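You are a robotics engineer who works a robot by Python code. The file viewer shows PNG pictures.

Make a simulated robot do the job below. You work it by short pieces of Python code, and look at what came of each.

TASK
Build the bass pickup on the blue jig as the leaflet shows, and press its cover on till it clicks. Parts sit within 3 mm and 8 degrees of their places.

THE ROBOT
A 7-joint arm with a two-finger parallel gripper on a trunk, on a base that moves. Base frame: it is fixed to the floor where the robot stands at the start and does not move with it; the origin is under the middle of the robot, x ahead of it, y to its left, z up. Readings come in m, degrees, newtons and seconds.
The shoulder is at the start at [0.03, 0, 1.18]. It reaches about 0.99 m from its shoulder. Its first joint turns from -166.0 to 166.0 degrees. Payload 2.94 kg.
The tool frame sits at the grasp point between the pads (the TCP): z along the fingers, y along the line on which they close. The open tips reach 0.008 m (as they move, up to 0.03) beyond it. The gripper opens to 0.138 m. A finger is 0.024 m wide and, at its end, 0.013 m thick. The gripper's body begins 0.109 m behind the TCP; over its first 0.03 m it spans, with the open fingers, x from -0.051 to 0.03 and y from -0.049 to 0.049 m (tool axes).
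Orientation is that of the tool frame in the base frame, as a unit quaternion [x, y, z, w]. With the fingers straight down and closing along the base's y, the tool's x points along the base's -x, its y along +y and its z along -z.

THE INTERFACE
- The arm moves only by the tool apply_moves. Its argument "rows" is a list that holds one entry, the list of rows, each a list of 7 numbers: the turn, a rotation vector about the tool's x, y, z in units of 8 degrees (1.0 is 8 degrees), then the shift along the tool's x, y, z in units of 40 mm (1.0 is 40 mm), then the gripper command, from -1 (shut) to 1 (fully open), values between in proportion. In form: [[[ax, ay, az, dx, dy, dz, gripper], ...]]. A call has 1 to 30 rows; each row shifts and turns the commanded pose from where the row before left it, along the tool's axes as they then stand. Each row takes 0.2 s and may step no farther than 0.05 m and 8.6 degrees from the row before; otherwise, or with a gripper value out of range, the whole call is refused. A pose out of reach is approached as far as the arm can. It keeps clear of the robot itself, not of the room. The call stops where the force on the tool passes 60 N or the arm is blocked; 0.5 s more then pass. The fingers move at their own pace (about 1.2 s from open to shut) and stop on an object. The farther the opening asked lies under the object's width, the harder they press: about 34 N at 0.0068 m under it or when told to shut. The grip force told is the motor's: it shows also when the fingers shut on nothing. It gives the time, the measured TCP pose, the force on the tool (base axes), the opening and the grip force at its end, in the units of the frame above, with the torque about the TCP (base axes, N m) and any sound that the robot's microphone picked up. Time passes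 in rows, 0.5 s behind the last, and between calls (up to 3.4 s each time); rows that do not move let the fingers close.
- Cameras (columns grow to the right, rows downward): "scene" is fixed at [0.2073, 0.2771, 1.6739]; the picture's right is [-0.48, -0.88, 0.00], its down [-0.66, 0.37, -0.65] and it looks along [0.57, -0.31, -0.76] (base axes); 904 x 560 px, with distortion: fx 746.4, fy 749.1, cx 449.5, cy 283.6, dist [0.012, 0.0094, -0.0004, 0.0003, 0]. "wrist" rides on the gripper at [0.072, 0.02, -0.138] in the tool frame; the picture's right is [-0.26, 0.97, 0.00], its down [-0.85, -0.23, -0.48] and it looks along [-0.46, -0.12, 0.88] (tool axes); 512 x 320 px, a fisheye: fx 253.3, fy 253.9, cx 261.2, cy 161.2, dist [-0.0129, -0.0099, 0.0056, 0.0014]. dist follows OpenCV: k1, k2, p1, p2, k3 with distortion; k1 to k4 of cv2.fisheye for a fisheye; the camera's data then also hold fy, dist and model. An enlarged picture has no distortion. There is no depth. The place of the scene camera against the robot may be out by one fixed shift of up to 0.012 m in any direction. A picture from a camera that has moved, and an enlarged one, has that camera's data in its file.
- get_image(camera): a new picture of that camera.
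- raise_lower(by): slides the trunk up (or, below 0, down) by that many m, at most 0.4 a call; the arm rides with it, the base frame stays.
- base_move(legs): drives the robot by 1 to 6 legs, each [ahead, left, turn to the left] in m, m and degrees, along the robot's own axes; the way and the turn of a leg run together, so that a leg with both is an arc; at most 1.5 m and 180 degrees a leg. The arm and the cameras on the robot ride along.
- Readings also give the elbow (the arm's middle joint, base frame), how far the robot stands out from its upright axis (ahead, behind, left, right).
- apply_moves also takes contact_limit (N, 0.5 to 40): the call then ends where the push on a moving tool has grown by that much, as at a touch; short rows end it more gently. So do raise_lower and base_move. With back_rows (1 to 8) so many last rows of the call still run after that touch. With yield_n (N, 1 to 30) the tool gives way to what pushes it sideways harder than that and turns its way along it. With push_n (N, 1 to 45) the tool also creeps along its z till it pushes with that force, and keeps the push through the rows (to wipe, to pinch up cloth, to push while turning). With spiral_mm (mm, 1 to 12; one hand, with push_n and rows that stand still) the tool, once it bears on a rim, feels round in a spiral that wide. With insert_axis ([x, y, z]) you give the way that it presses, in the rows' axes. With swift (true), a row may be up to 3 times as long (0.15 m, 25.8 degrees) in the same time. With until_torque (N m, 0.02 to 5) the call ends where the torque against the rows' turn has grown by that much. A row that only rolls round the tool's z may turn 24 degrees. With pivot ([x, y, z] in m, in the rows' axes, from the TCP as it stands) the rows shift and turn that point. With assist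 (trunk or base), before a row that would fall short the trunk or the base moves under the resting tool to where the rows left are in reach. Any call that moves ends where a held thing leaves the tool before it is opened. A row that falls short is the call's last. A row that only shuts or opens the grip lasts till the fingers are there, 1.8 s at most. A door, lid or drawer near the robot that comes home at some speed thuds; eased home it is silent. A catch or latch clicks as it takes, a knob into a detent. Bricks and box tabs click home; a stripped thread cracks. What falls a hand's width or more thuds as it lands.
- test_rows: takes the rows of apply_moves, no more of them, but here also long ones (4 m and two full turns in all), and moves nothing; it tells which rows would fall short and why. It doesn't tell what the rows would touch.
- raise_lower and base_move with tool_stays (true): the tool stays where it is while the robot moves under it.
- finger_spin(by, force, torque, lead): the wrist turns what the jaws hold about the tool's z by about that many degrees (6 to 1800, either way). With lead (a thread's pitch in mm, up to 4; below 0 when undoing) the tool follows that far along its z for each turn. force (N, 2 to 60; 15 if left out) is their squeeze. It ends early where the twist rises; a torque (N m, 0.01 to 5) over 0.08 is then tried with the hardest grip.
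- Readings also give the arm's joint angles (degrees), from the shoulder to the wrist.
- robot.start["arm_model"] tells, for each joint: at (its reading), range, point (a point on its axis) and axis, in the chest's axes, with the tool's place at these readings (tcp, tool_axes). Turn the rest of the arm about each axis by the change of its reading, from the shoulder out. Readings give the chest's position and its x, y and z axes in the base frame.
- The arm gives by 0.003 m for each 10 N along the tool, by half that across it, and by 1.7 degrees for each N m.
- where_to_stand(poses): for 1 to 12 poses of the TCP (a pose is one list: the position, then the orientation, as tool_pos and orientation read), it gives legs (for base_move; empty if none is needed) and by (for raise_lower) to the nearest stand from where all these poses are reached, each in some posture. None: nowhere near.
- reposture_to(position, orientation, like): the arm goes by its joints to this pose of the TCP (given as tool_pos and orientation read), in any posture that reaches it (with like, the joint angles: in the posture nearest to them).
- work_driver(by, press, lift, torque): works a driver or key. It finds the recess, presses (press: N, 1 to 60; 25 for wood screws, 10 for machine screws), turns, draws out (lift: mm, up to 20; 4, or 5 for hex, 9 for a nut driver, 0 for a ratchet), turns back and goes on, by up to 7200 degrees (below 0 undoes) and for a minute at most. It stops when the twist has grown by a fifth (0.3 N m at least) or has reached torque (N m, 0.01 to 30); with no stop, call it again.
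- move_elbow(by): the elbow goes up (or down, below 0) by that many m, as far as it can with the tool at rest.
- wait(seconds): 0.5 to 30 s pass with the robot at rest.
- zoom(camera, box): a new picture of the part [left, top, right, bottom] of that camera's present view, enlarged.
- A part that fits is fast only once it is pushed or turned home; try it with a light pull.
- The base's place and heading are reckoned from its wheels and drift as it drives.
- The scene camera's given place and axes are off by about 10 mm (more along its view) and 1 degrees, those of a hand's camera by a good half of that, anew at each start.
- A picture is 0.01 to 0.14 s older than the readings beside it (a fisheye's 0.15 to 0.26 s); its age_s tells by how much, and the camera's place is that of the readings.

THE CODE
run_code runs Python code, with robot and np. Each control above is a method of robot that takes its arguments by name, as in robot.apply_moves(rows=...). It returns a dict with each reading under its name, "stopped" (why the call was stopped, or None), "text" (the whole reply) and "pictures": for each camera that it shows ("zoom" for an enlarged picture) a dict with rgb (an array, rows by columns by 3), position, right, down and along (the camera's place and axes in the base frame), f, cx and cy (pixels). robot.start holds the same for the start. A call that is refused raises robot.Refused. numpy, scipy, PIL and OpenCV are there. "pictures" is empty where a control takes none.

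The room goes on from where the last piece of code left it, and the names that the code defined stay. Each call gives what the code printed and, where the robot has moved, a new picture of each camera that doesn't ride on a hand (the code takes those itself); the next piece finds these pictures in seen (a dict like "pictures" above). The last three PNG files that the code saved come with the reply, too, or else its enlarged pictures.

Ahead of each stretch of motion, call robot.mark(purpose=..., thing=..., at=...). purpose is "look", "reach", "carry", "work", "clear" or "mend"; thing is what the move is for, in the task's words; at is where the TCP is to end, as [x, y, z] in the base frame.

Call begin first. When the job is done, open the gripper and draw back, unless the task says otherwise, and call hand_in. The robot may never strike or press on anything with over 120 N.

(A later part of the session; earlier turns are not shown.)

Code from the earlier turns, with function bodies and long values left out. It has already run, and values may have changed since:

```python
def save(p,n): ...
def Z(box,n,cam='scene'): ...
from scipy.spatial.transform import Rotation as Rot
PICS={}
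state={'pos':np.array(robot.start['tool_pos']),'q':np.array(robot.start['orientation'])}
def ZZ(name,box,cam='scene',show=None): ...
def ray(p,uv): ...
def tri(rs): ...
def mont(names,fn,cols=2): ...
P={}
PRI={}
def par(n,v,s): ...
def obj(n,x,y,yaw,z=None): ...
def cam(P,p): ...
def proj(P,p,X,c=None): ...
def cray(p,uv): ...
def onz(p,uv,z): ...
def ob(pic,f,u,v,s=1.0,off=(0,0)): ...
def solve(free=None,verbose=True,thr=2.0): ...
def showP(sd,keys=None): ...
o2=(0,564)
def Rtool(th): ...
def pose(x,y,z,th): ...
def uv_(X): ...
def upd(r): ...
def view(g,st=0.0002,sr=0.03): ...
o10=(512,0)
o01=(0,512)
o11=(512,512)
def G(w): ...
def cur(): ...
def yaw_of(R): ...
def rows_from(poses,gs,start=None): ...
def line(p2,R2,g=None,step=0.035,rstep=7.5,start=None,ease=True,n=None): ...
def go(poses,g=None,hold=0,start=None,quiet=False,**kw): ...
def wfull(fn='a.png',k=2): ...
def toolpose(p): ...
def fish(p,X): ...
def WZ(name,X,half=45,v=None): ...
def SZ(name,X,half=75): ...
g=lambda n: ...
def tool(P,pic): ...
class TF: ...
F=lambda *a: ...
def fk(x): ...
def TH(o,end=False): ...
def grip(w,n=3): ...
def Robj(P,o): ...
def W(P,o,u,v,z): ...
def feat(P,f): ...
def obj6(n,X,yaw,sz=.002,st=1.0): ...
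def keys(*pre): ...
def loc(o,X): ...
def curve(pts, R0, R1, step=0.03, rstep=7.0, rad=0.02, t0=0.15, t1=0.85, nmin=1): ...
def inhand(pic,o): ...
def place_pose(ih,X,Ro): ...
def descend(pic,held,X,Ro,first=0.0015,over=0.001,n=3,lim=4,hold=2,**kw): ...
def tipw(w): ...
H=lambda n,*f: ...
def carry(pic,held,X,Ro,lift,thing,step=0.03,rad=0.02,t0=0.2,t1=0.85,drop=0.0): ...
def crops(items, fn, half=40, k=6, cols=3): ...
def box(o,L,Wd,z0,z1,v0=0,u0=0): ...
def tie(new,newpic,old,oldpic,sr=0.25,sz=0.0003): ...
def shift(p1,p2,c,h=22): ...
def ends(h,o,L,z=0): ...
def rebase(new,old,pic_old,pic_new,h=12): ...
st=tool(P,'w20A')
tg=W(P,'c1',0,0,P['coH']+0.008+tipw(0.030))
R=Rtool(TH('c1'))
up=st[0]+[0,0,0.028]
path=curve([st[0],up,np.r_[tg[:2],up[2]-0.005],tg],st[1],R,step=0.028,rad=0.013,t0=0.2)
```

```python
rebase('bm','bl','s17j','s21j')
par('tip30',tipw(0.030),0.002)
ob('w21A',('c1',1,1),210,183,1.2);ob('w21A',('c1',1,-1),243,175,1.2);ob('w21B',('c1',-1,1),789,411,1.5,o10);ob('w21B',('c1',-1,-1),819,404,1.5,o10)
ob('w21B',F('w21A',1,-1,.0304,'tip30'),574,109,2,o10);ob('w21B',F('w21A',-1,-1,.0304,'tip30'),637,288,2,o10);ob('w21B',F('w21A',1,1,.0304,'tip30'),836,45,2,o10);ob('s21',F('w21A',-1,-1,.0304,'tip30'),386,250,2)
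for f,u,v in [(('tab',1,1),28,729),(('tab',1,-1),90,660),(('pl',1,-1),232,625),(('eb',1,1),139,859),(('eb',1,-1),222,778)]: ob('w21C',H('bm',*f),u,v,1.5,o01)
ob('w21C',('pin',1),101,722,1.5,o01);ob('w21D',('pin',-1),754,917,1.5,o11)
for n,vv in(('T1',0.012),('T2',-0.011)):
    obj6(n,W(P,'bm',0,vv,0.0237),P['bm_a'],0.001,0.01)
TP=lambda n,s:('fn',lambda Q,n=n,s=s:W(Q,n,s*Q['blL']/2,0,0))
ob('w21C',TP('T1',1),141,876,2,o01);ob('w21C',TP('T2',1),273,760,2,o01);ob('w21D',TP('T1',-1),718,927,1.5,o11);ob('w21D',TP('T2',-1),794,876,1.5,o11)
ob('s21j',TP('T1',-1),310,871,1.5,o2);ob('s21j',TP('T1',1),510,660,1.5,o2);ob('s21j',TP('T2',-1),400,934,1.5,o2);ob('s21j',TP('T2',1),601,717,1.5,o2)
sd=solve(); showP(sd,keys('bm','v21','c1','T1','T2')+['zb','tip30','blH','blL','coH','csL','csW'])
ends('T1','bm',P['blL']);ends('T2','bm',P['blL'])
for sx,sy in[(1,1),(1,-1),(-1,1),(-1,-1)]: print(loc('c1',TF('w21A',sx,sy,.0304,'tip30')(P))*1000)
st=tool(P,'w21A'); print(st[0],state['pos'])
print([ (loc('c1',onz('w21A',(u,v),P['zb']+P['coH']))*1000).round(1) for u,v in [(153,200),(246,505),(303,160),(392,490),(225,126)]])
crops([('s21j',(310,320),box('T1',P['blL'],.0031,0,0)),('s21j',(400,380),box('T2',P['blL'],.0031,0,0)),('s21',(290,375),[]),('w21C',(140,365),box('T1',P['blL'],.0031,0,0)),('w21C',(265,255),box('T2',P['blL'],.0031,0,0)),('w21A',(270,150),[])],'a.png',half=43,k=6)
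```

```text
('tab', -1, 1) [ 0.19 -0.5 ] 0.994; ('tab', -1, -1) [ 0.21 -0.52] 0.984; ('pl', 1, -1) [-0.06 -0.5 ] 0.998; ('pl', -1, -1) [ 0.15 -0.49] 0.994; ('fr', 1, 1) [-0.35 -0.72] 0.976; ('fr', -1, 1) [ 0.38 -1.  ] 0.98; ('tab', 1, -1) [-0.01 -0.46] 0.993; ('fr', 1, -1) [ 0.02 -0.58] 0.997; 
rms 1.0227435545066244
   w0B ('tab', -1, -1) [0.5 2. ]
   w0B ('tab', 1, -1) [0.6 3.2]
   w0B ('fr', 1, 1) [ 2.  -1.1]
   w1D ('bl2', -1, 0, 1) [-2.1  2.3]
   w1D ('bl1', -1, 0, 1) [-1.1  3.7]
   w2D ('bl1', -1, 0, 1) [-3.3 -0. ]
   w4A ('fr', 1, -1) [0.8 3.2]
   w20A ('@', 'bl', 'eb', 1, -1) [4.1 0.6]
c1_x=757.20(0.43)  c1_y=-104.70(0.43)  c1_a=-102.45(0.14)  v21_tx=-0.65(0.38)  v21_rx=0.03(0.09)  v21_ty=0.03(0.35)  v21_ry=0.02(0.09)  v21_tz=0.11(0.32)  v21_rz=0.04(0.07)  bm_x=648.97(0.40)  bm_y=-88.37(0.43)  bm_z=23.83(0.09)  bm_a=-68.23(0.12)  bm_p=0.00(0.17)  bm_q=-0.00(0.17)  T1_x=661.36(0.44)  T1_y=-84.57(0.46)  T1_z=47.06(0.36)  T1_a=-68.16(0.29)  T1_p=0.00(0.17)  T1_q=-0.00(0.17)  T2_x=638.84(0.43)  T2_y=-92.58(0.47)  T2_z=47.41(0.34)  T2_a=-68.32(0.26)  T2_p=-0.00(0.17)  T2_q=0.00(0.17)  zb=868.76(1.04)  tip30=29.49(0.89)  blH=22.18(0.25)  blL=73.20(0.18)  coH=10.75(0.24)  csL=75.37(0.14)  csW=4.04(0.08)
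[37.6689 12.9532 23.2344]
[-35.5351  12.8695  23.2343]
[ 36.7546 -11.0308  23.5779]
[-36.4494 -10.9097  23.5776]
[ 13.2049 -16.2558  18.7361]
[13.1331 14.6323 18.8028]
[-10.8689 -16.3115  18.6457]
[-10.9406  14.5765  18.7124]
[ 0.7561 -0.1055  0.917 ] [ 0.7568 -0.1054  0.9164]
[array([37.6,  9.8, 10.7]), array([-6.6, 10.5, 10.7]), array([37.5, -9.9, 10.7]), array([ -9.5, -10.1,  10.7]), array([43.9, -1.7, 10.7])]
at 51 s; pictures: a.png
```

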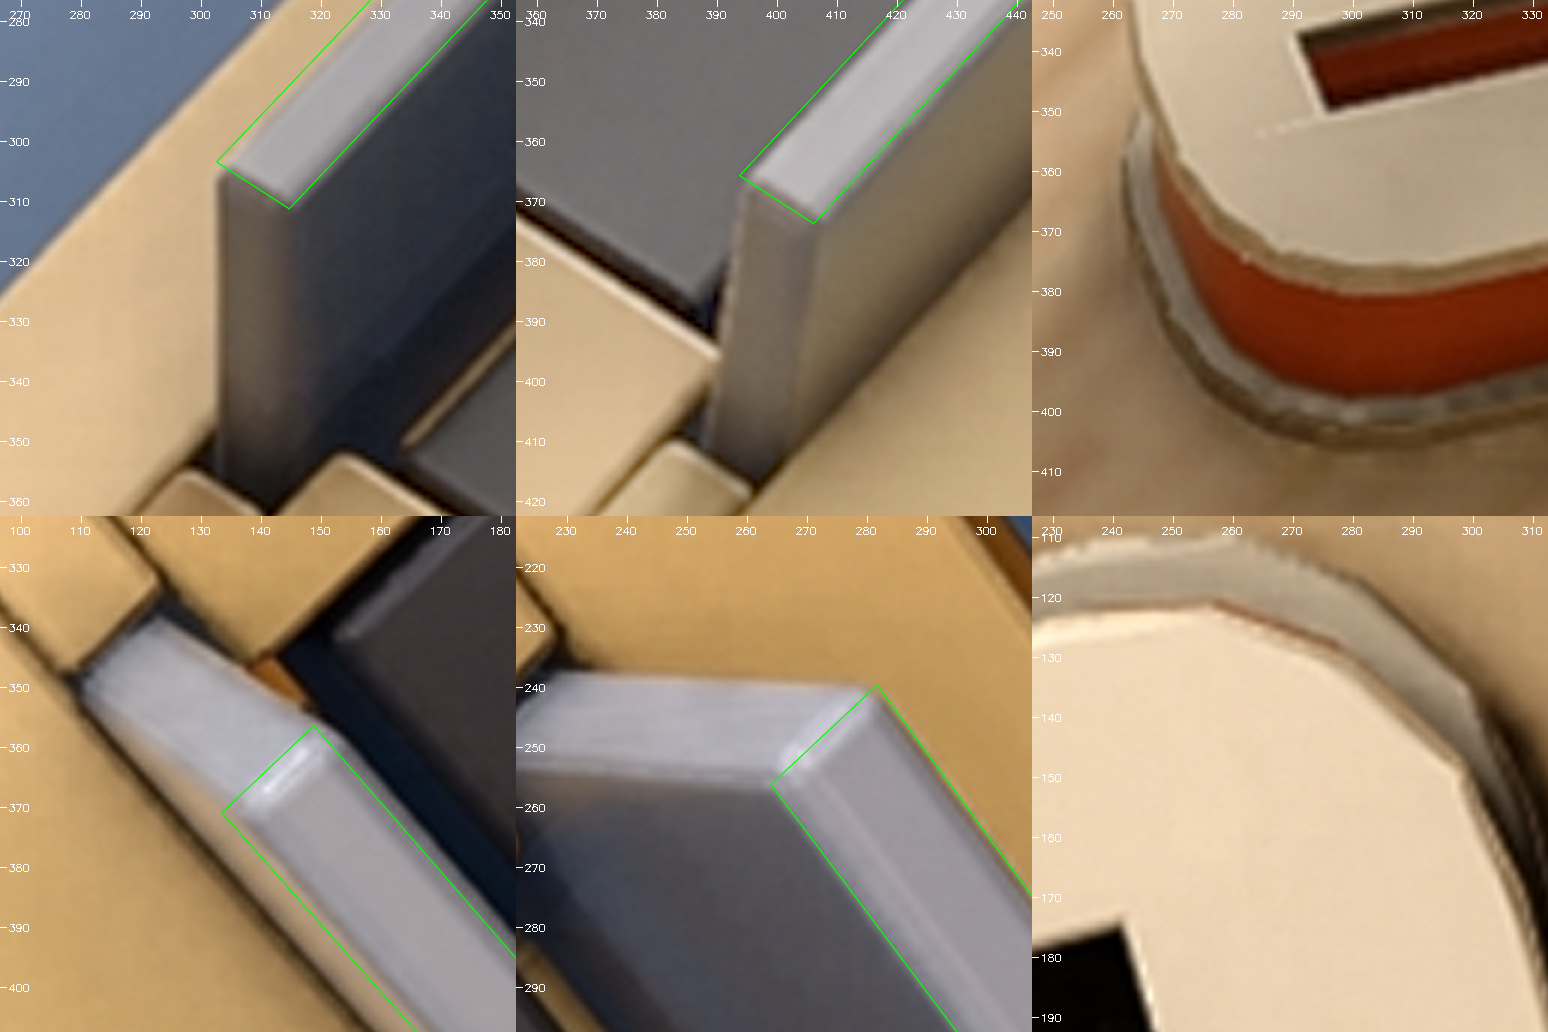

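```python
st=tool(P,'w21A'); R=Rtool(TH('c1'))
tg=W(P,'c1',0,0,P['coH']-0.0035+tipw(0.0206))
r=go(line(tg,R,start=st,n=3),start=st,hold=1)
r=grip(0.0165,3)
```

```text
t 52.1 stop: None pos [ 0.7588 -0.1048  0.9038] err mm [ 1.5962 -0.105  -1.0981] rot err [-0.13  0.34 -0.46] F [-1.0, 0.1, 0.9] M [0.03, 0.03, 0.0] w 0.0304 0.0
    ["joints allow a turn about the tool's z of: [270.0, -150.0]"]
t 53.0 None pos [0.7586, -0.1049, 0.904] [-0.624, 0.781, 0.003, 0.001] F [0.09, 0.25, -0.3] M [0.0, 0.02, -0.04] w 0.0206 16.8
at 53 s; pictures: scene
```

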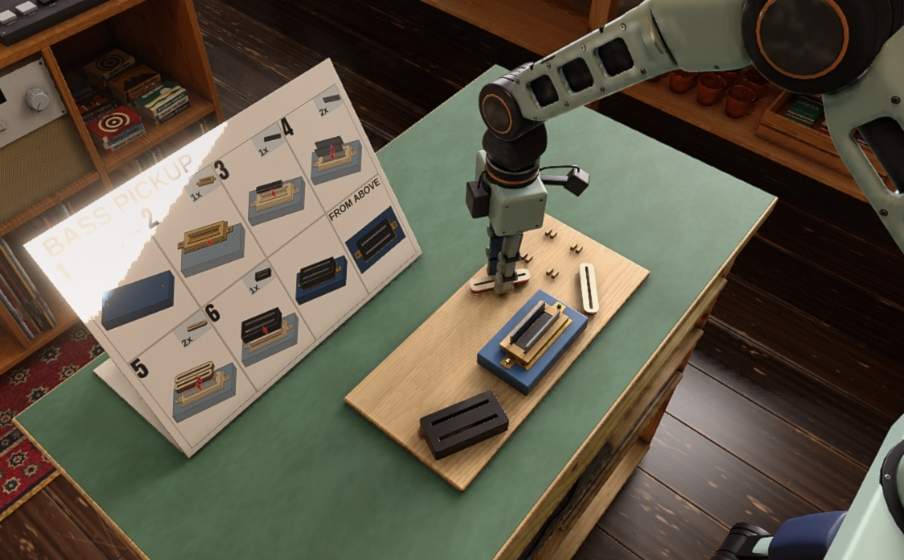

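```python
view('v22',0.0007,0.1)
WZ('w22A',W(P,'c1',0.025,0,0.01),45,'v22');WZ('w22B',W(P,'c1',-0.015,0.0,0.01),42,'v22');WZ('w22C',W(P,'bl',0.035,0.0,0.015),50,'v22')
mont(['w22A','w22B','w22C'],'a.png')
SZ('s22',W(P,'c1',0,0,0.02)); save(PICS['s22'],'b.png')
```

```text
at 53 s; pictures: a.png, b.png
```

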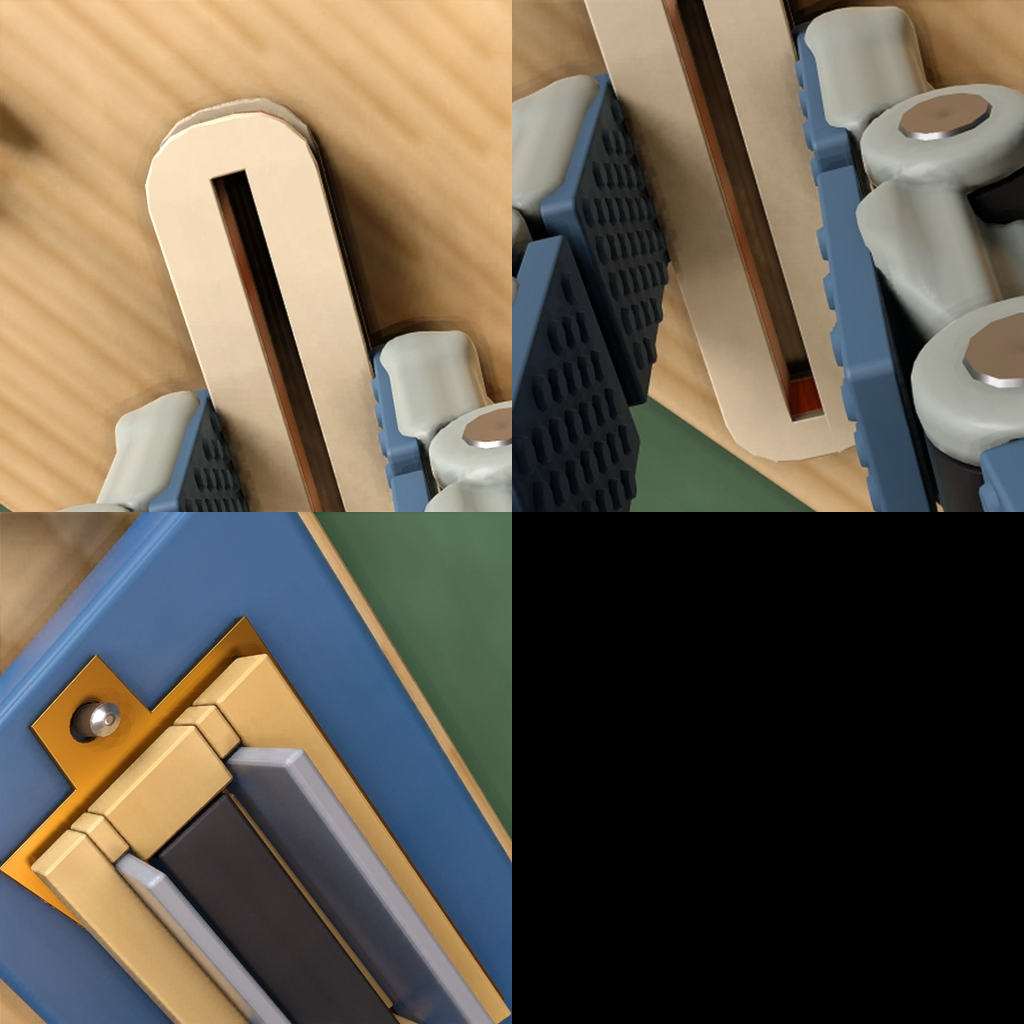

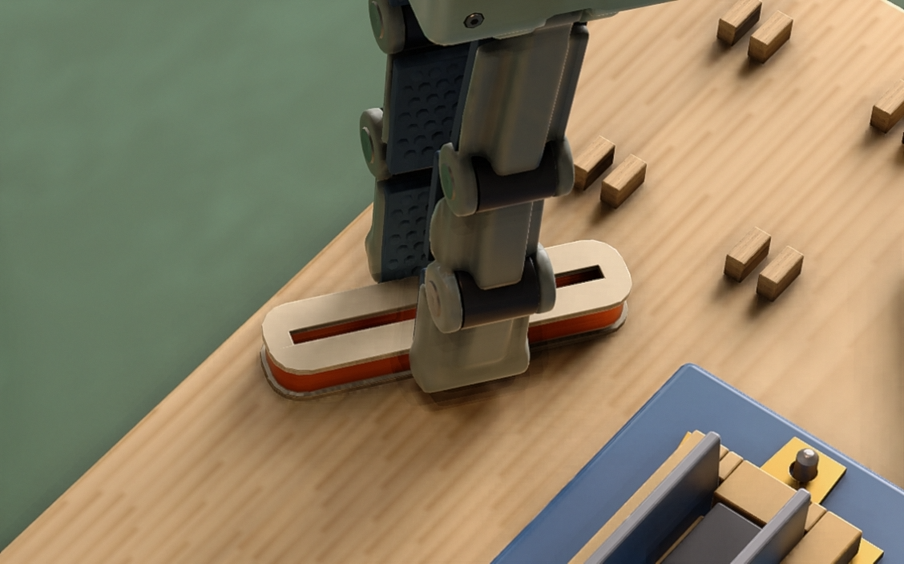

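```python
obj6('h22',W(P,'c1',0,0,0),P['c1_a'],0.0003,0.3)
C=lambda n,*f:('@',n,'c1')+f
ob('w22A',C('h22',1,1),210,179,1.2);ob('w22A',C('h22',1,-1),246,169,1.2);ob('w22B',C('h22',-1,1),793,422,1.5,o10);ob('w22B',C('h22',-1,-1),825,414,1.5,o10)
for f,u,v in [((-1,1),289,331),((-1,-1),293,345),((1,1),599,264),((1,-1),604,278)]: ob('s22',C('h22',*f),u,v)
for f,u,v in [(('tab',1,1),30,727),(('tab',1,-1),96,655),(('pl',1,-1),245,616),(('eb',1,1),146,861),(('eb',1,-1),234,776)]: ob('w22C',H('bm',*f),u,v,1.5,o01)
ob('w22C',('pin',1),108,719,1.5,o01)
sd=solve(keys('h22','v22'),verbose=False); showP(sd,keys('h22','v22'))
st=tool(P,'w22A'); print(st[0],state['pos']);ih=inhand('w22A','h22'); print(ih[0]*1000,ih[1].as_rotvec(degrees=True))
r=carry('w22A','h22',W(P,'T1',0,0,0.0035),Robj(P,'bm'),0.064,'first coil',drop=0.009,rad=0.016)
```

```text
v22_tx=0.63(0.30)  v22_rx=-0.02(0.09)  v22_ty=-0.25(0.25)  v22_ry=-0.05(0.09)  v22_tz=-0.77(0.26)  v22_rz=0.02(0.08)  h22_x=758.50(0.17)  h22_y=-104.91(0.13)  h22_z=-0.21(0.20)  h22_a=-102.77(0.15)  h22_p=-0.99(3.61)  h22_q=0.58(5.23)
[ 0.7589 -0.1045  0.9044] [ 0.7586 -0.1049  0.904 ]
[ 0.7993  0.1521 35.8912] [-179.8123    0.0562    0.8055]
[[0.0, 0.0, 11.0], [0.0, 0.0, 25.0], [0.0, 0.0, 43.0], [-5.0, 1.0, 61.0], [-25.0, 5.0, 64.0], [-45.0, 10.0, 64.0], [-65.0, 14.0, 64.0], [-82.0, 17.0, 64.0], [-96.0, 20.0, 61.0], [-97.0, 20.0, 51.0]]
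t 55.7 stop: None pos [ 0.6605 -0.0841  0.9547] err mm [-0.9337 -0.0695 -0.5198] rot err [-0.18  0.18  0.12] F [-0.4, 0.0, 0.1] M [0.04, 0.02, -0.02] w 0.0206 16.2
    ['mean force: [0.31, 0.07, -0.94]', "joints allow a turn about the tool's z of: [310.0, -130.0]"]
at 56 s; pictures: scene
```

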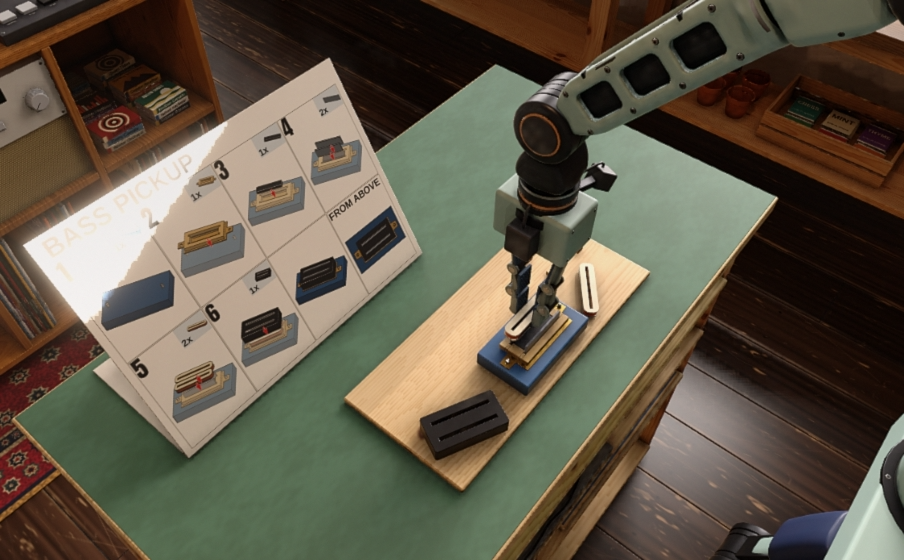

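```python
view('v23',0.0007,0.1)
WZ('w23A',W(P,'bm',0.038,0.003,0.018),50,'v23');WZ('w23B',W(P,'bm',0.033,0.012,0.035),30,'v23');WZ('w23C',W(P,'bm',-0.025,0.012,0.035),35,'v23')
mont(['w23A','w23B','w23C'],'a.png')
SZ('s23',W(P,'jig',0,0,0.04)); save(PICS['s23'],'b.png')
```

```text
at 56 s; pictures: a.png, b.png
```

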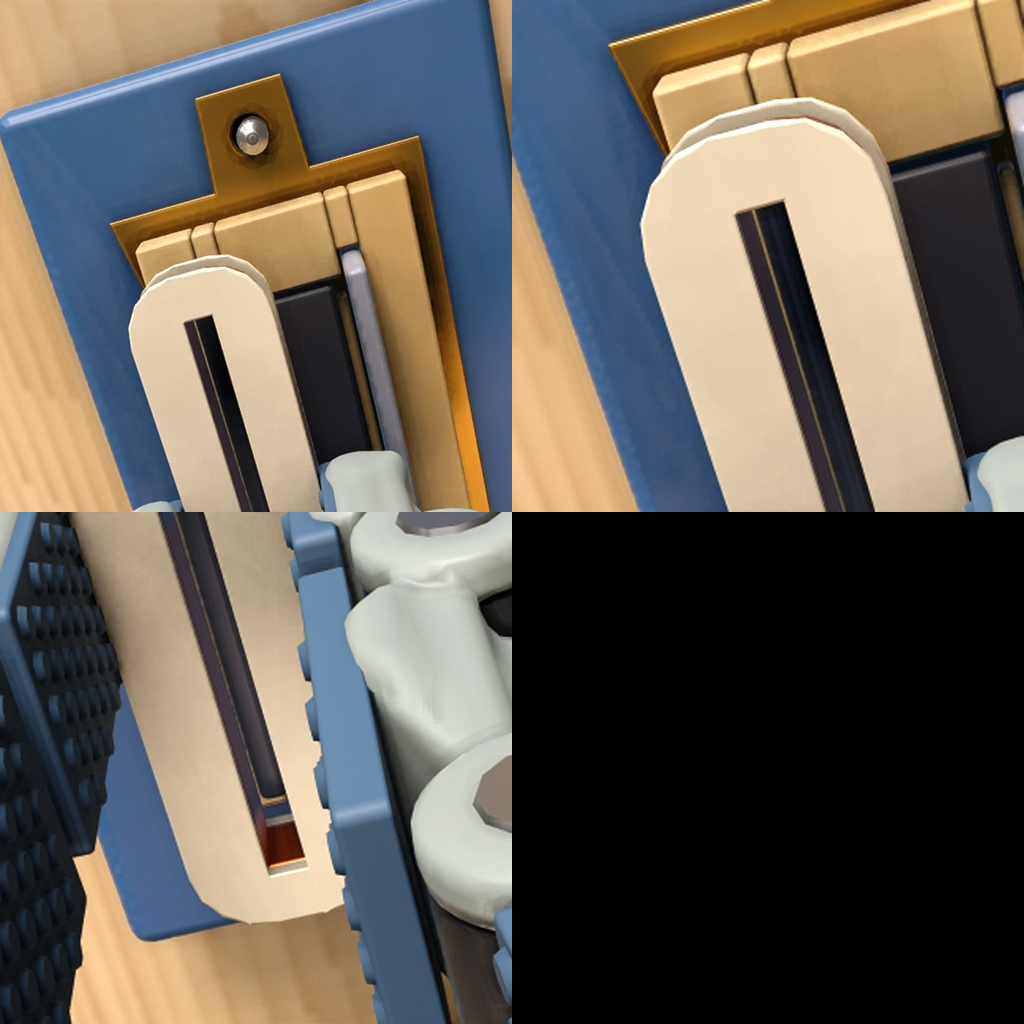

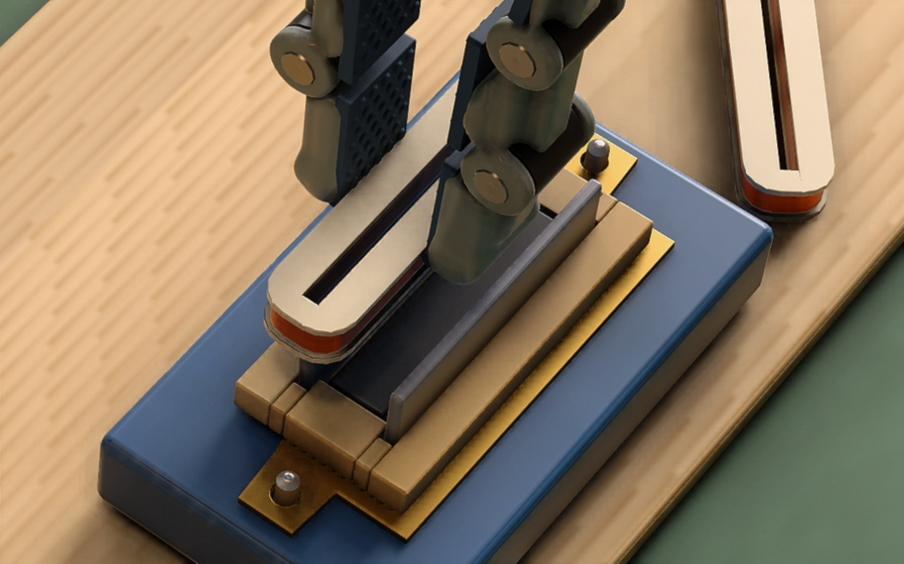

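```python
obj6('h23',W(P,'T1',0,0,0.003),P['bm_a'])
for f,u,v in [(('tab',1,1),195,98),(('tab',1,-1),280,73),(('pl',1,1),110,223),(('pl',1,-1),418,136)]: ob('w23A',H('bm',*f),u,v,1.5)
ob('w23A',('pin',1),252,137,1.5);ob('w23A',TP('T2',1),355,269,2);ob('w23B',H('bm','pl',1,1),608,44,2,o10)
ob('w23B',C('h23',1,1),734,213,2,o10);ob('w23B',C('h23',1,-1),785,199,2,o10);ob('w23C',C('h23',-1,1),271,877,2,o01);ob('w23C',C('h23',-1,-1),309,868,2,o01)
ob('s23',C('h23',-1,1),303,295);ob('s23',C('h23',-1,-1),318,305)
sd=solve(keys('h23','v23'),verbose=False);tie('h23','w23A','h22','w22A',0.5,0.0005);sd=solve(keys('h23','v23')); showP(sd,keys('h23','v23'))
ends('h23','T1',P['csL'])
st=tool(P,'w23A'); print(st[0],state['pos']);ih=inhand('w23A','h23'); print(ih[0]*1000,ih[1].as_rotvec(degrees=True))
mb=box('h23',P['csL'],P['csW'],0,P['coH'])+box('T1',P['blL'],.0031,0,0)
crops([('w23B',(255,220),mb),('w23C',(280,320),mb),('s23',(310,330),mb),('w23B',(255,220),[]),('w23C',(280,320),[]),('s23',(310,330),[])],'a.png',half=64,k=4,cols=3)
```

```text
predicted [ 0.6602 -0.0849  0.9194] [-68.1896   0.0013  -0.211 ]
rms 1.0126227399532832
   w0B ('tab', -1, -1) [0.5 2. ]
   w0B ('tab', 1, -1) [0.6 3.2]
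   w0B ('fr', 1, 1) [ 2.  -1.1]
   w1D ('bl2', -1, 0, 1) [-2.1  2.3]
   w1D ('bl1', -1, 0, 1) [-1.1  3.7]
   w2D ('bl1', -1, 0, 1) [-3.3 -0. ]
   w4A ('fr', 1, -1) [0.8 3.2]
   w20A ('@', 'bl', 'eb', 1, -1) [4.1 0.6]
v23_tx=0.30(0.31)  v23_rx=-0.04(0.09)  v23_ty=0.23(0.30)  v23_ry=-0.02(0.09)  v23_tz=-0.14(0.45)  v23_rz=-0.01(0.08)  h23_x=660.22(0.16)  h23_y=-84.87(0.20)  h23_z=50.52(0.28)  h23_a=-68.20(0.16)  h23_p=5.23(7.47)  h23_q=-3.41(8.68)
[37.5393 -1.1926  3.2625]
[-37.8342  -1.1382   3.6568]
[ 0.6604 -0.0843  0.9552] [ 0.6605 -0.0841  0.9547]
[ 0.7788  0.1491 35.8701] [-179.7963    0.0435    0.3117]
at 56 s; pictures: a.png
```

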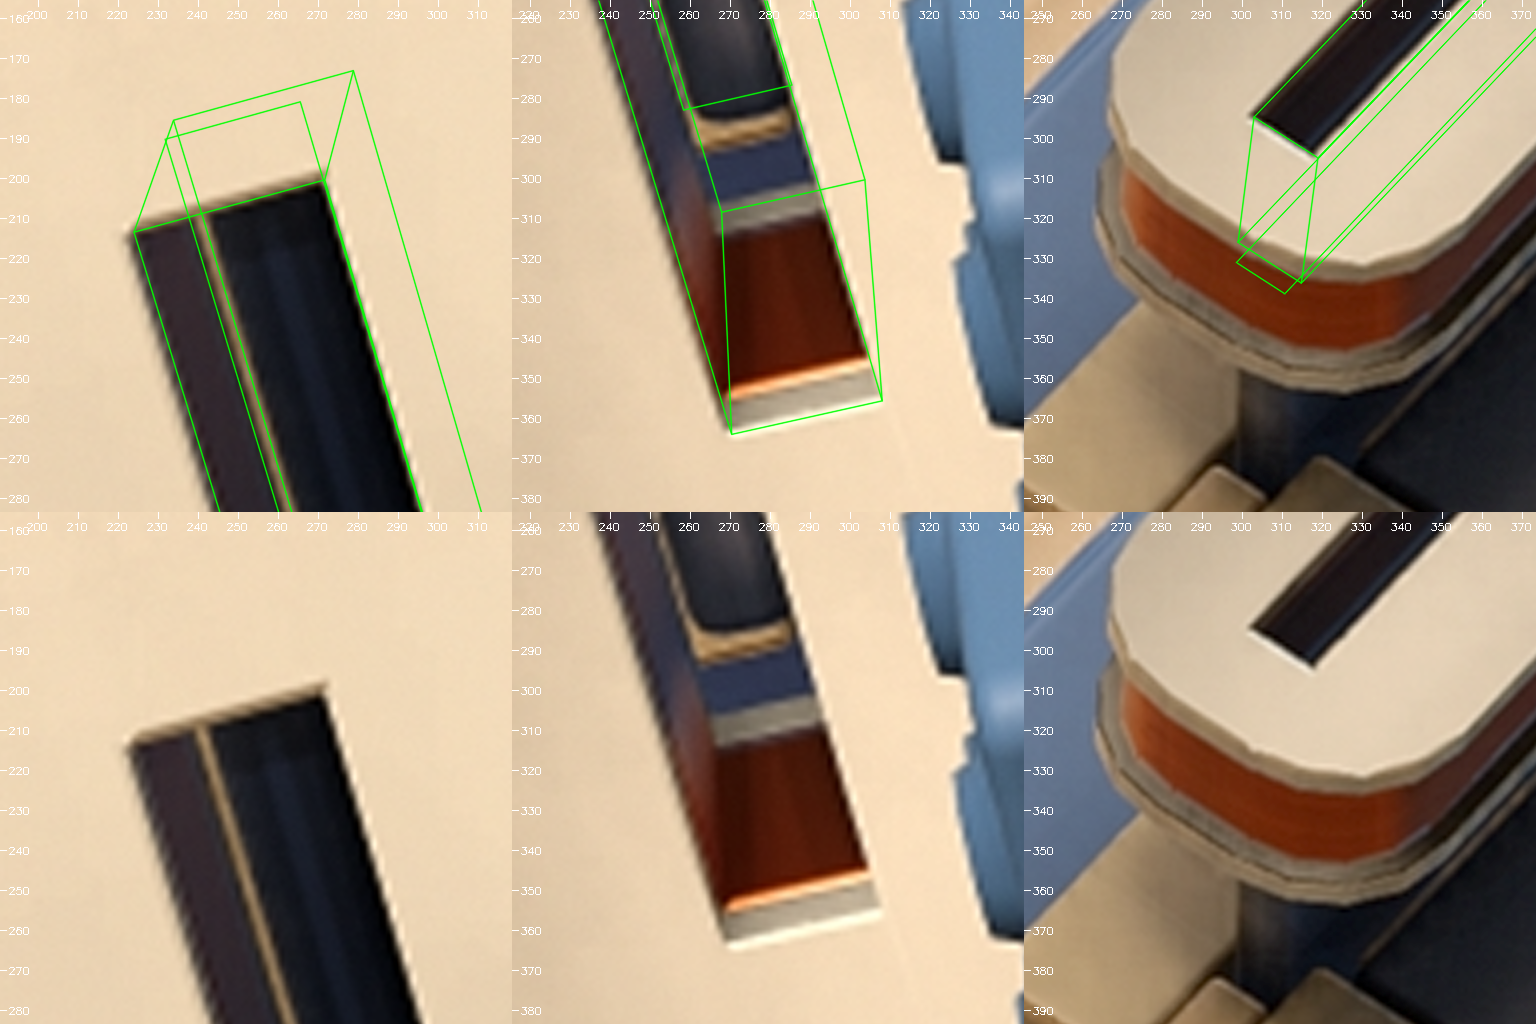

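```python
st=tool(P,'w23A'); ih=inhand('w23A','h23'); Ro=Robj(P,'bm')*Rot.from_euler('y',0.1,degrees=True)
way=[(-0.0001,-0.0002,0.003),(-0.0001,-0.0002,0.0015),(-0.0001,-0.0002,-0.0005),(-0.0001,-0.0002,-0.0025),(-0.0003,-0.0011,-0.004),(-0.0006,-0.0019,-0.005)]
path=[place_pose(ih,W(P,'T1',*w_),Ro) for w_ in way]
r=go(path,start=st,hold=3,contact_limit=3)
```

```text
t 57.7 stop: None pos [ 0.6604 -0.0831  0.9473] err mm [0.9882 0.9715 0.6036] rot err [-0.23 -0.14  0.11] F [-0.7, -0.1, 0.0] M [0.03, 0.0, 0.01] w 0.0206 16.2
    ['mean force: [0.32, 0.45, -0.47]', "joints allow a turn about the tool's z of: [310.0, -130.0]"]
at 58 s; pictures: scene
```

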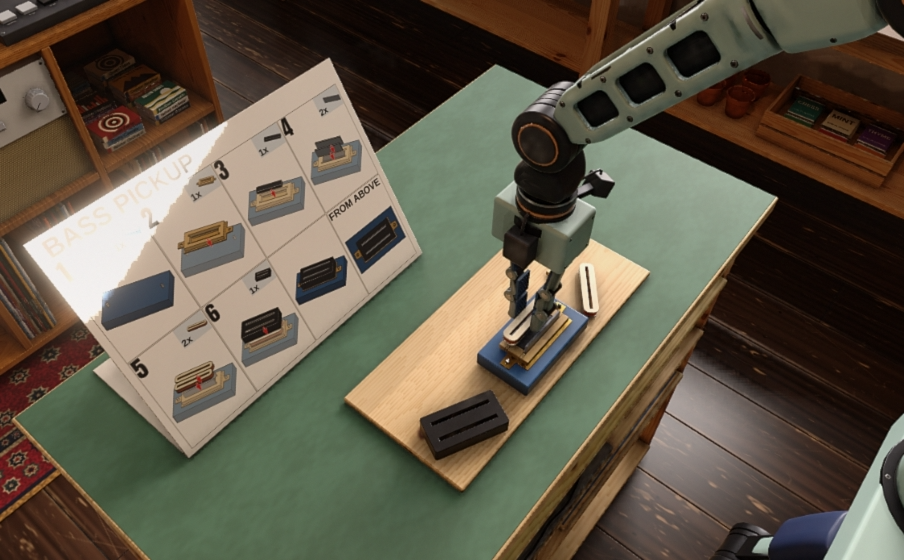

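```python
view('v24',0.0007,0.1)
WZ('w24A',W(P,'bm',0.038,0.003,0.018),50,'v24');WZ('w24B',W(P,'bm',0.033,0.012,0.028),30,'v24');WZ('w24C',W(P,'bm',-0.025,0.012,0.028),35,'v24')
mont(['w24A','w24B','w24C'],'a.png')
SZ('s24',W(P,'jig',0,0,0.04)); save(PICS['s24'],'b.png')
```

```text
at 58 s; pictures: a.png, b.png
```

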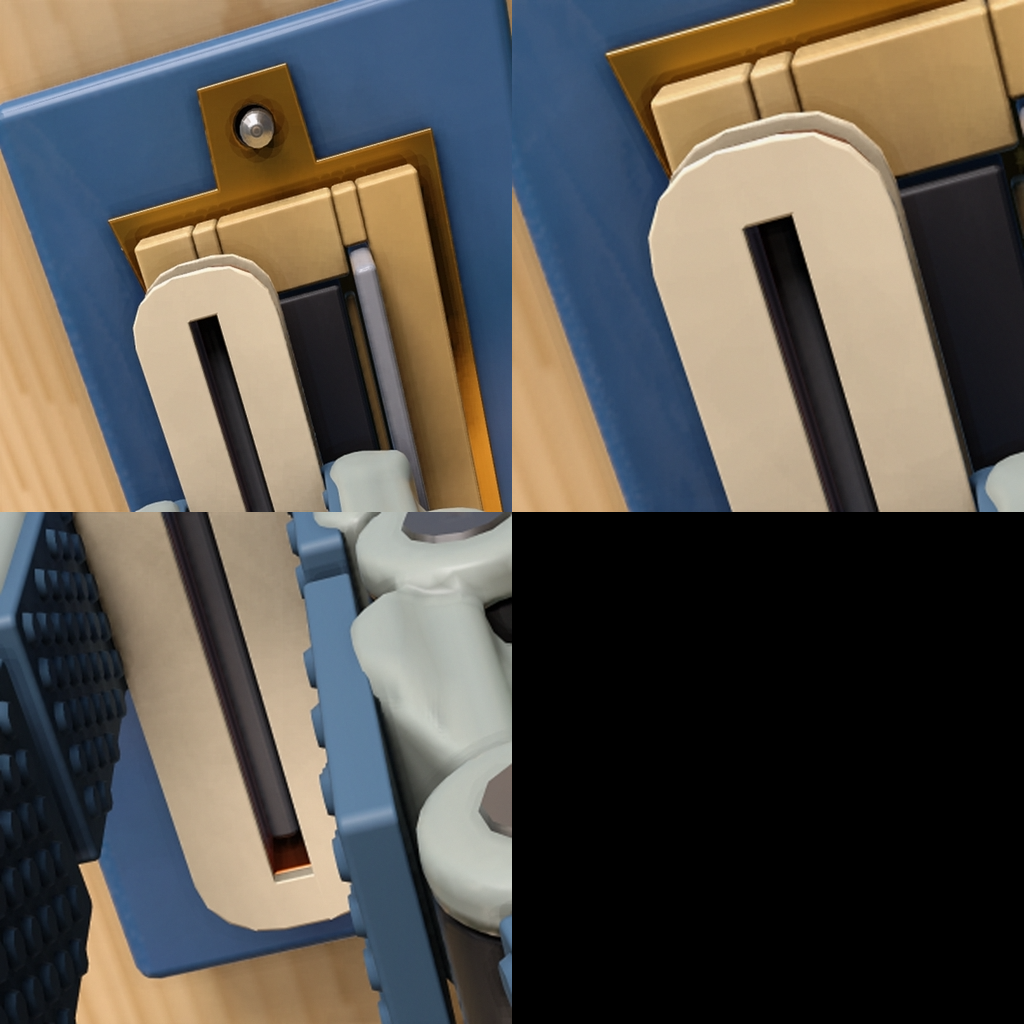

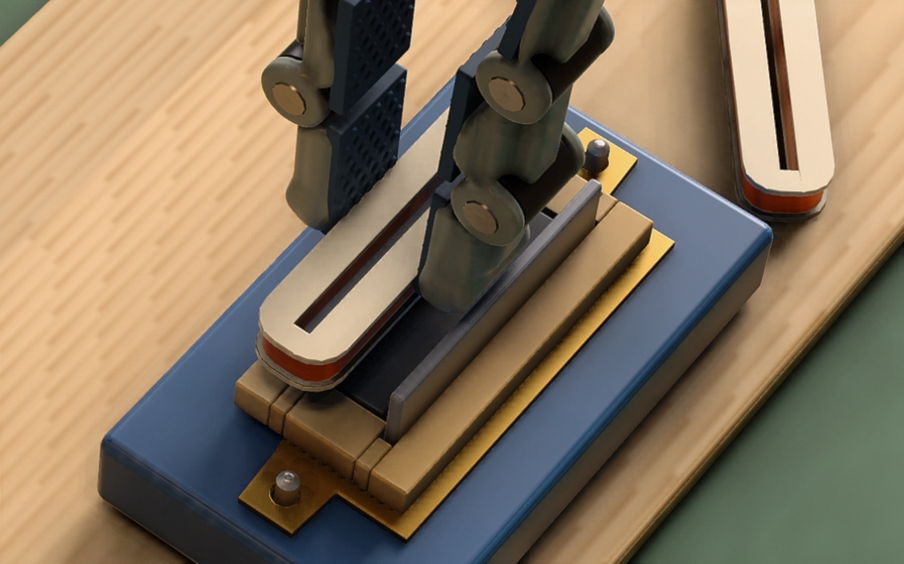

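```python
obj6('h24',W(P,'T1',0,-0.001,-0.005),P['bm_a'])
for f,u,v in [(('tab',1,1),198,89),(('tab',1,-1),286,63),(('pl',1,1),108,219),(('pl',1,-1),430,128)]: ob('w24A',H('bm',*f),u,v,1.5)
ob('w24A',('pin',1),257,130,1.5);ob('w24A',TP('T2',1),365,266,2);ob('w24B',H('bm','pl',1,1),606,54,2,o10)
ob('w24B',C('h24',1,1),742,227,2,o10);ob('w24B',C('h24',1,-1),793,213,2,o10);ob('w24C',C('h24',-1,1),276,883,2,o01);ob('w24C',C('h24',-1,-1),314,874,2,o01)
ob('s24',C('h24',-1,1),294,324);ob('s24',C('h24',-1,-1),309,334)
sd=solve(keys('h24','v24'),verbose=False);tie('h24','w24A','h23','w23A',0.5,0.0005);sd=solve(keys('h24','v24'),verbose=False); showP(sd,keys('h24','v24'))
ends('h24','bm',P['csL'])
st=tool(P,'w24A'); print(st[0],state['pos']);ih=inhand('w24A','h24'); print(ih[0]*1000,ih[1].as_rotvec(degrees=True))
```

```text
predicted [ 0.6601 -0.0833  0.9113] [-68.1752   0.0023   0.1494]
v24_tx=0.78(0.32)  v24_rx=-0.03(0.09)  v24_ty=0.49(0.29)  v24_ry=-0.06(0.10)  v24_tz=-0.24(0.45)  v24_rz=0.03(0.08)  h24_x=660.07(0.16)  h24_y=-83.19(0.19)  h24_z=42.16(0.29)  h24_a=-68.13(0.16)  h24_p=1.86(7.28)  h24_q=2.86(8.68)
[36.9918 12.2889 18.2647]
[-38.3825  12.1545  18.4046]
[ 0.66   -0.0826  0.9472] [ 0.6604 -0.0831  0.9473]
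[ 0.6684  0.1251 36.2418] [-179.7822    0.1217    0.125 ]
at 58 s; pictures: none, as the robot has not moved
```

```python
d=Robj(P,'bm').apply([0.0005,-0.0016,-0.0002])
r=go([(st[0]+d,st[1])],start=st,hold=2,contact_limit=4)
SZ('s25',W(P,'jig',0,0,0.04)); 
s_,cc=shift('s24','s25',(300,335),30); print(s_,cc)
z=P['zb']+P['h24_z']+P['coH']
print(loc('bm',onz('s25',np.array([301.5,329])+s_,z))*1000, loc('bm',onz('s24',np.array([301.5,329]),z))*1000, shift('s24','s25',(400,525),16))
save(PICS['s25'],'b.png')
```

```text
t 58.5 stop: None pos [ 0.6591 -0.0856  0.9471] err mm [ 0.3901 -1.9195  0.1326] rot err [-0.18  0.04  0.06] F [0.0, 0.6, 0.2] M [0.02, 0.01, 0.02] w 0.0206 16.0
    ['mean force: [0.0, 0.14, -0.46]', "joints allow a turn about the tool's z of: [310.0, -130.0]"]
[12.751   0.7415] 0.9985544739620474
[-36.8993   9.9747  29.0811] [-38.4294  12.0973  29.0811] (array([-0.0877, -0.065 ], dtype=float32), 0.999085914472112)
at 59 s; pictures: scene, b.png
```

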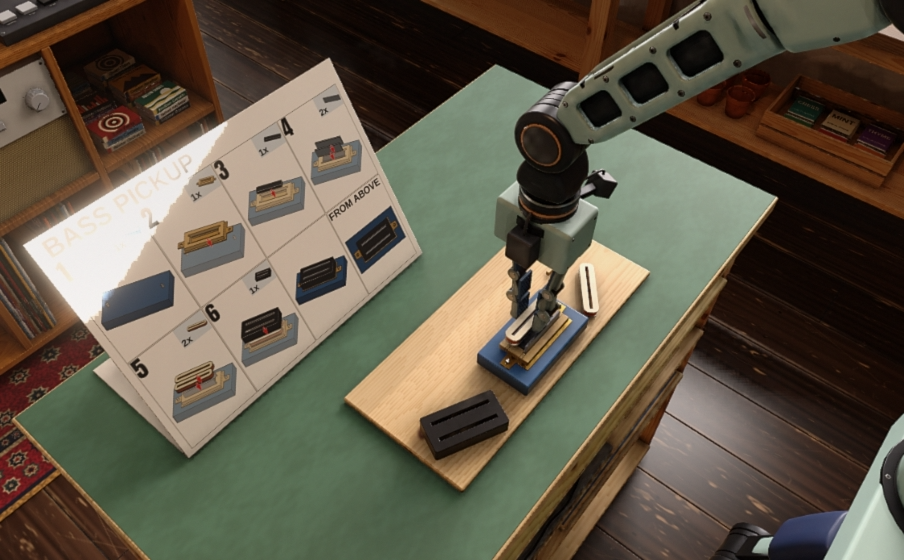

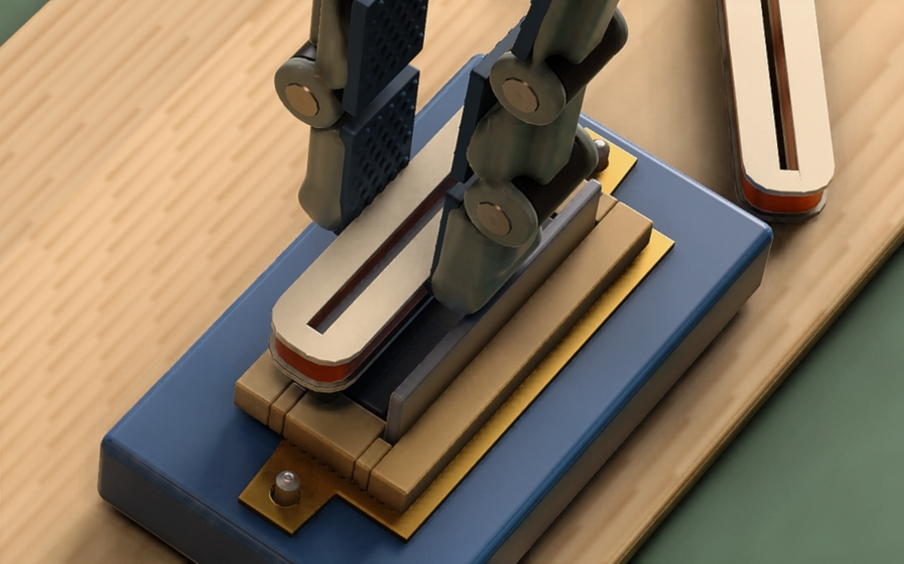

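```python
robot.mark(purpose='clear',thing='first coil',at=[float(x) for x in state['pos']])
r=grip(0.026,2)
view('v26',0.0007,0.1)
WZ('w26A',W(P,'bm',0.038,0.003,0.018),50,'v26');WZ('w26C',W(P,'bm',-0.025,0.008,0.02),38,'v26')
mont(['w26A','w26C'],'a.png')
SZ('s26',W(P,'jig',0,0,0.04)); save(PICS['s26'],'b.png')
```

```text
t 59.3 None pos [0.6587, -0.0854, 0.9471] [0.828, -0.56, -0.001, 0.001] F [0.16, 0.13, -0.12] M [0.02, 0.0, 0.0] w 0.0259 0.1
at 59 s; pictures: scene, a.png, b.png
```

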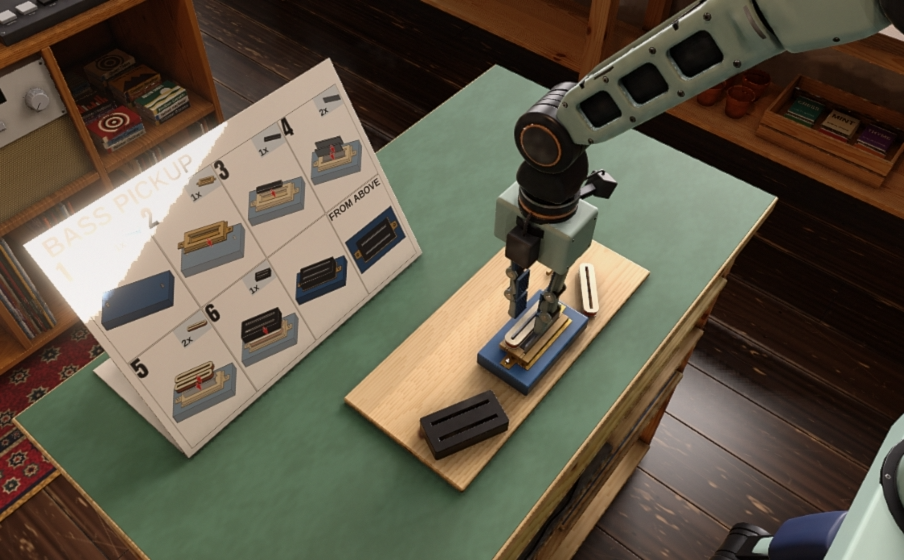

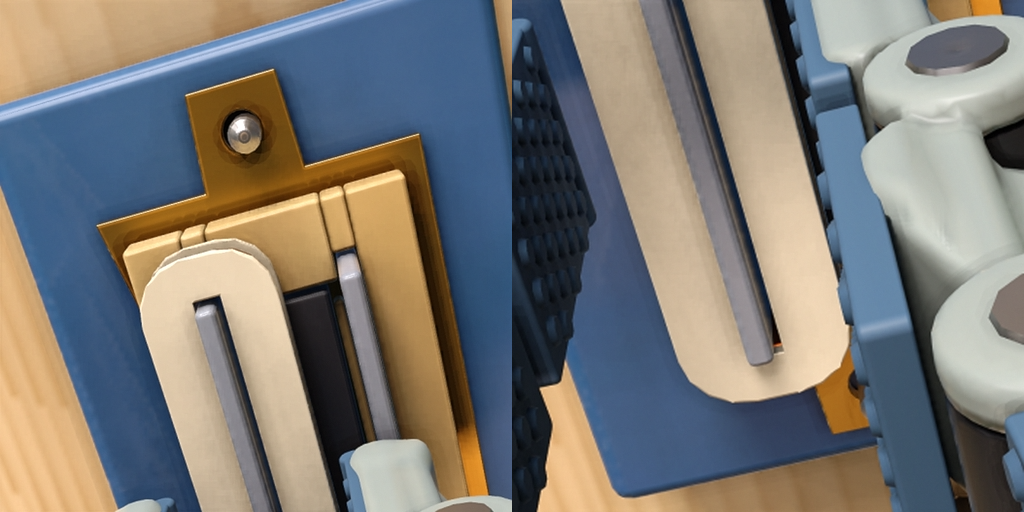

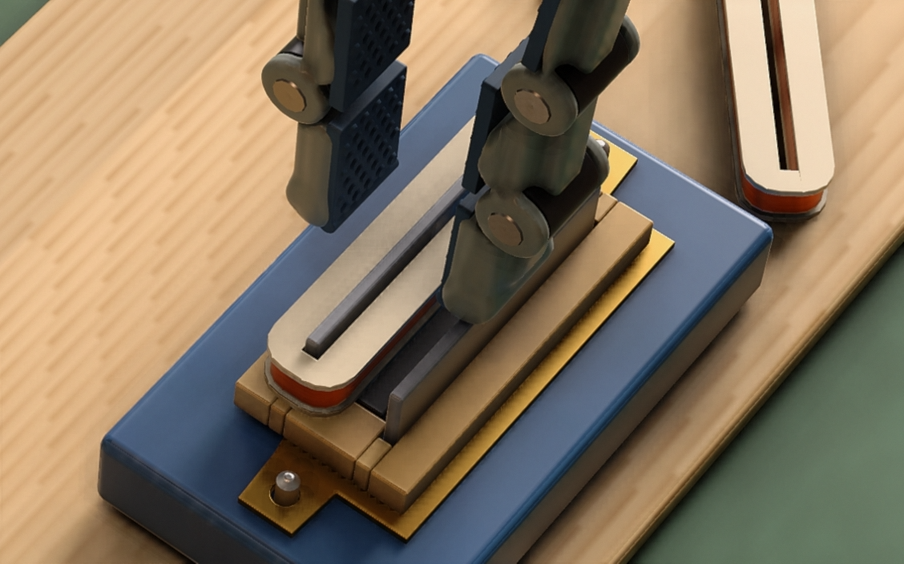

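```python
for f,u,v in [(('tab',1,1),186,95),(('tab',1,-1),274,69),(('pl',1,1),97,225),(('pl',1,-1),419,134)]: ob('w26A',H('bm',*f),u,v,1.5)
ob('w26A',('pin',1),244,135,1.5);ob('w26A',TP('T2',1),350,274,2)
sd=solve(keys('v26'),verbose=False)
st=tool(P,'w26A'); print(st[0],state['pos'])
tg=W(P,'c2',0,0,P['coH']+0.008+tipw(0.030)); R=Rtool(TH('c2'))
up=st[0]+[0,0,0.014]
path=curve([st[0],up,np.r_[tg[:2],up[2]-0.008],tg],st[1],R,step=0.028,rad=0.016,t0=0.1)
print(np.array([(p-st[0])*1000 for p,_ in path]).round(0).tolist())
print(robot.test_rows(rows=[rows_from(path,[G(.03)]*len(path),st)])['text'])
robot.mark(purpose='reach',thing='second coil',at=[float(x) for x in tg-[0,0,0.012]])
r=go(path,[G(0.026)]+[G(0.030)]*(len(path)-1),start=st,hold=3)
```

```text
[ 0.6584 -0.0844  0.9474] [ 0.6587 -0.0854  0.9471]
[[1.0, -2.0, 11.0], [5.0, -18.0, 13.0], [9.0, -38.0, 11.0], [15.0, -60.0, 10.0], [20.0, -82.0, 9.0], [26.0, -104.0, 7.0], [30.0, -120.0, -2.0], [30.0, -122.0, -18.0], [30.0, -122.0, -30.0]]
every row is in reach
t 61.8 stop: None pos [ 0.6881 -0.2059  0.9155] err mm [-0.5238  0.0955 -1.5889] rot err [ 0.11 -0.03 -0.01] F [-0.5, 0.2, -0.3] M [0.03, -0.02, 0.0] w 0.0301 0.0
    ['mean force: [0.13, -0.13, -0.13]', "joints allow a turn about the tool's z of: [360.0, -80.0]"]
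at 62 s; pictures: scene
```

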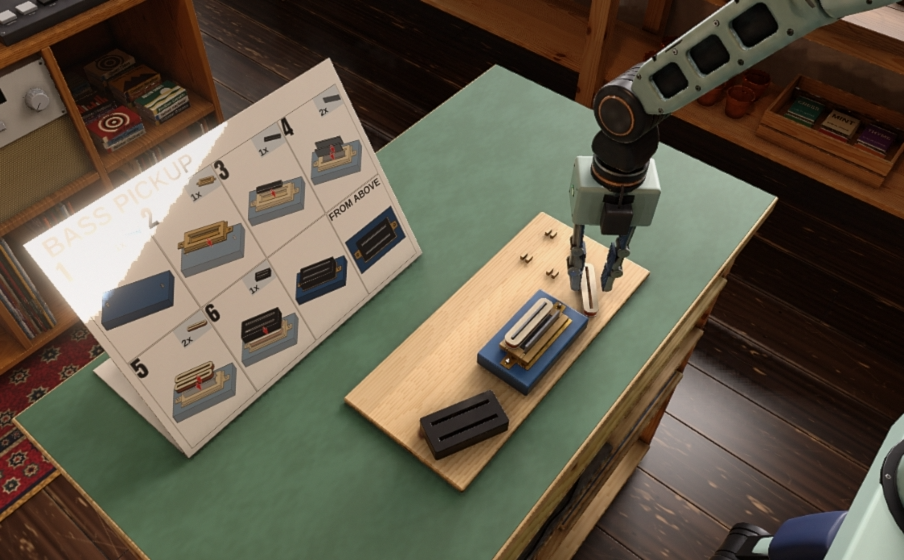

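```python
view('v27',0.0007,0.1)
WZ('w27A',W(P,'c2',0.025,0,0.01),45,'v27');WZ('w27B',W(P,'c2',-0.015,0.0,0.01),42,'v27');WZ('w27C',W(P,'bm',0.03,0.0,0.015),50,'v27')
mont(['w27A','w27B','w27C'],'a.png')
SZ('s27',W(P,'c2',0,0,0.02)); SZ('s27j',W(P,'jig',0,0,0.03)); mont(['s27','s27j'],'b.png',1)
```

```text
at 62 s; pictures: a.png, b.png
```

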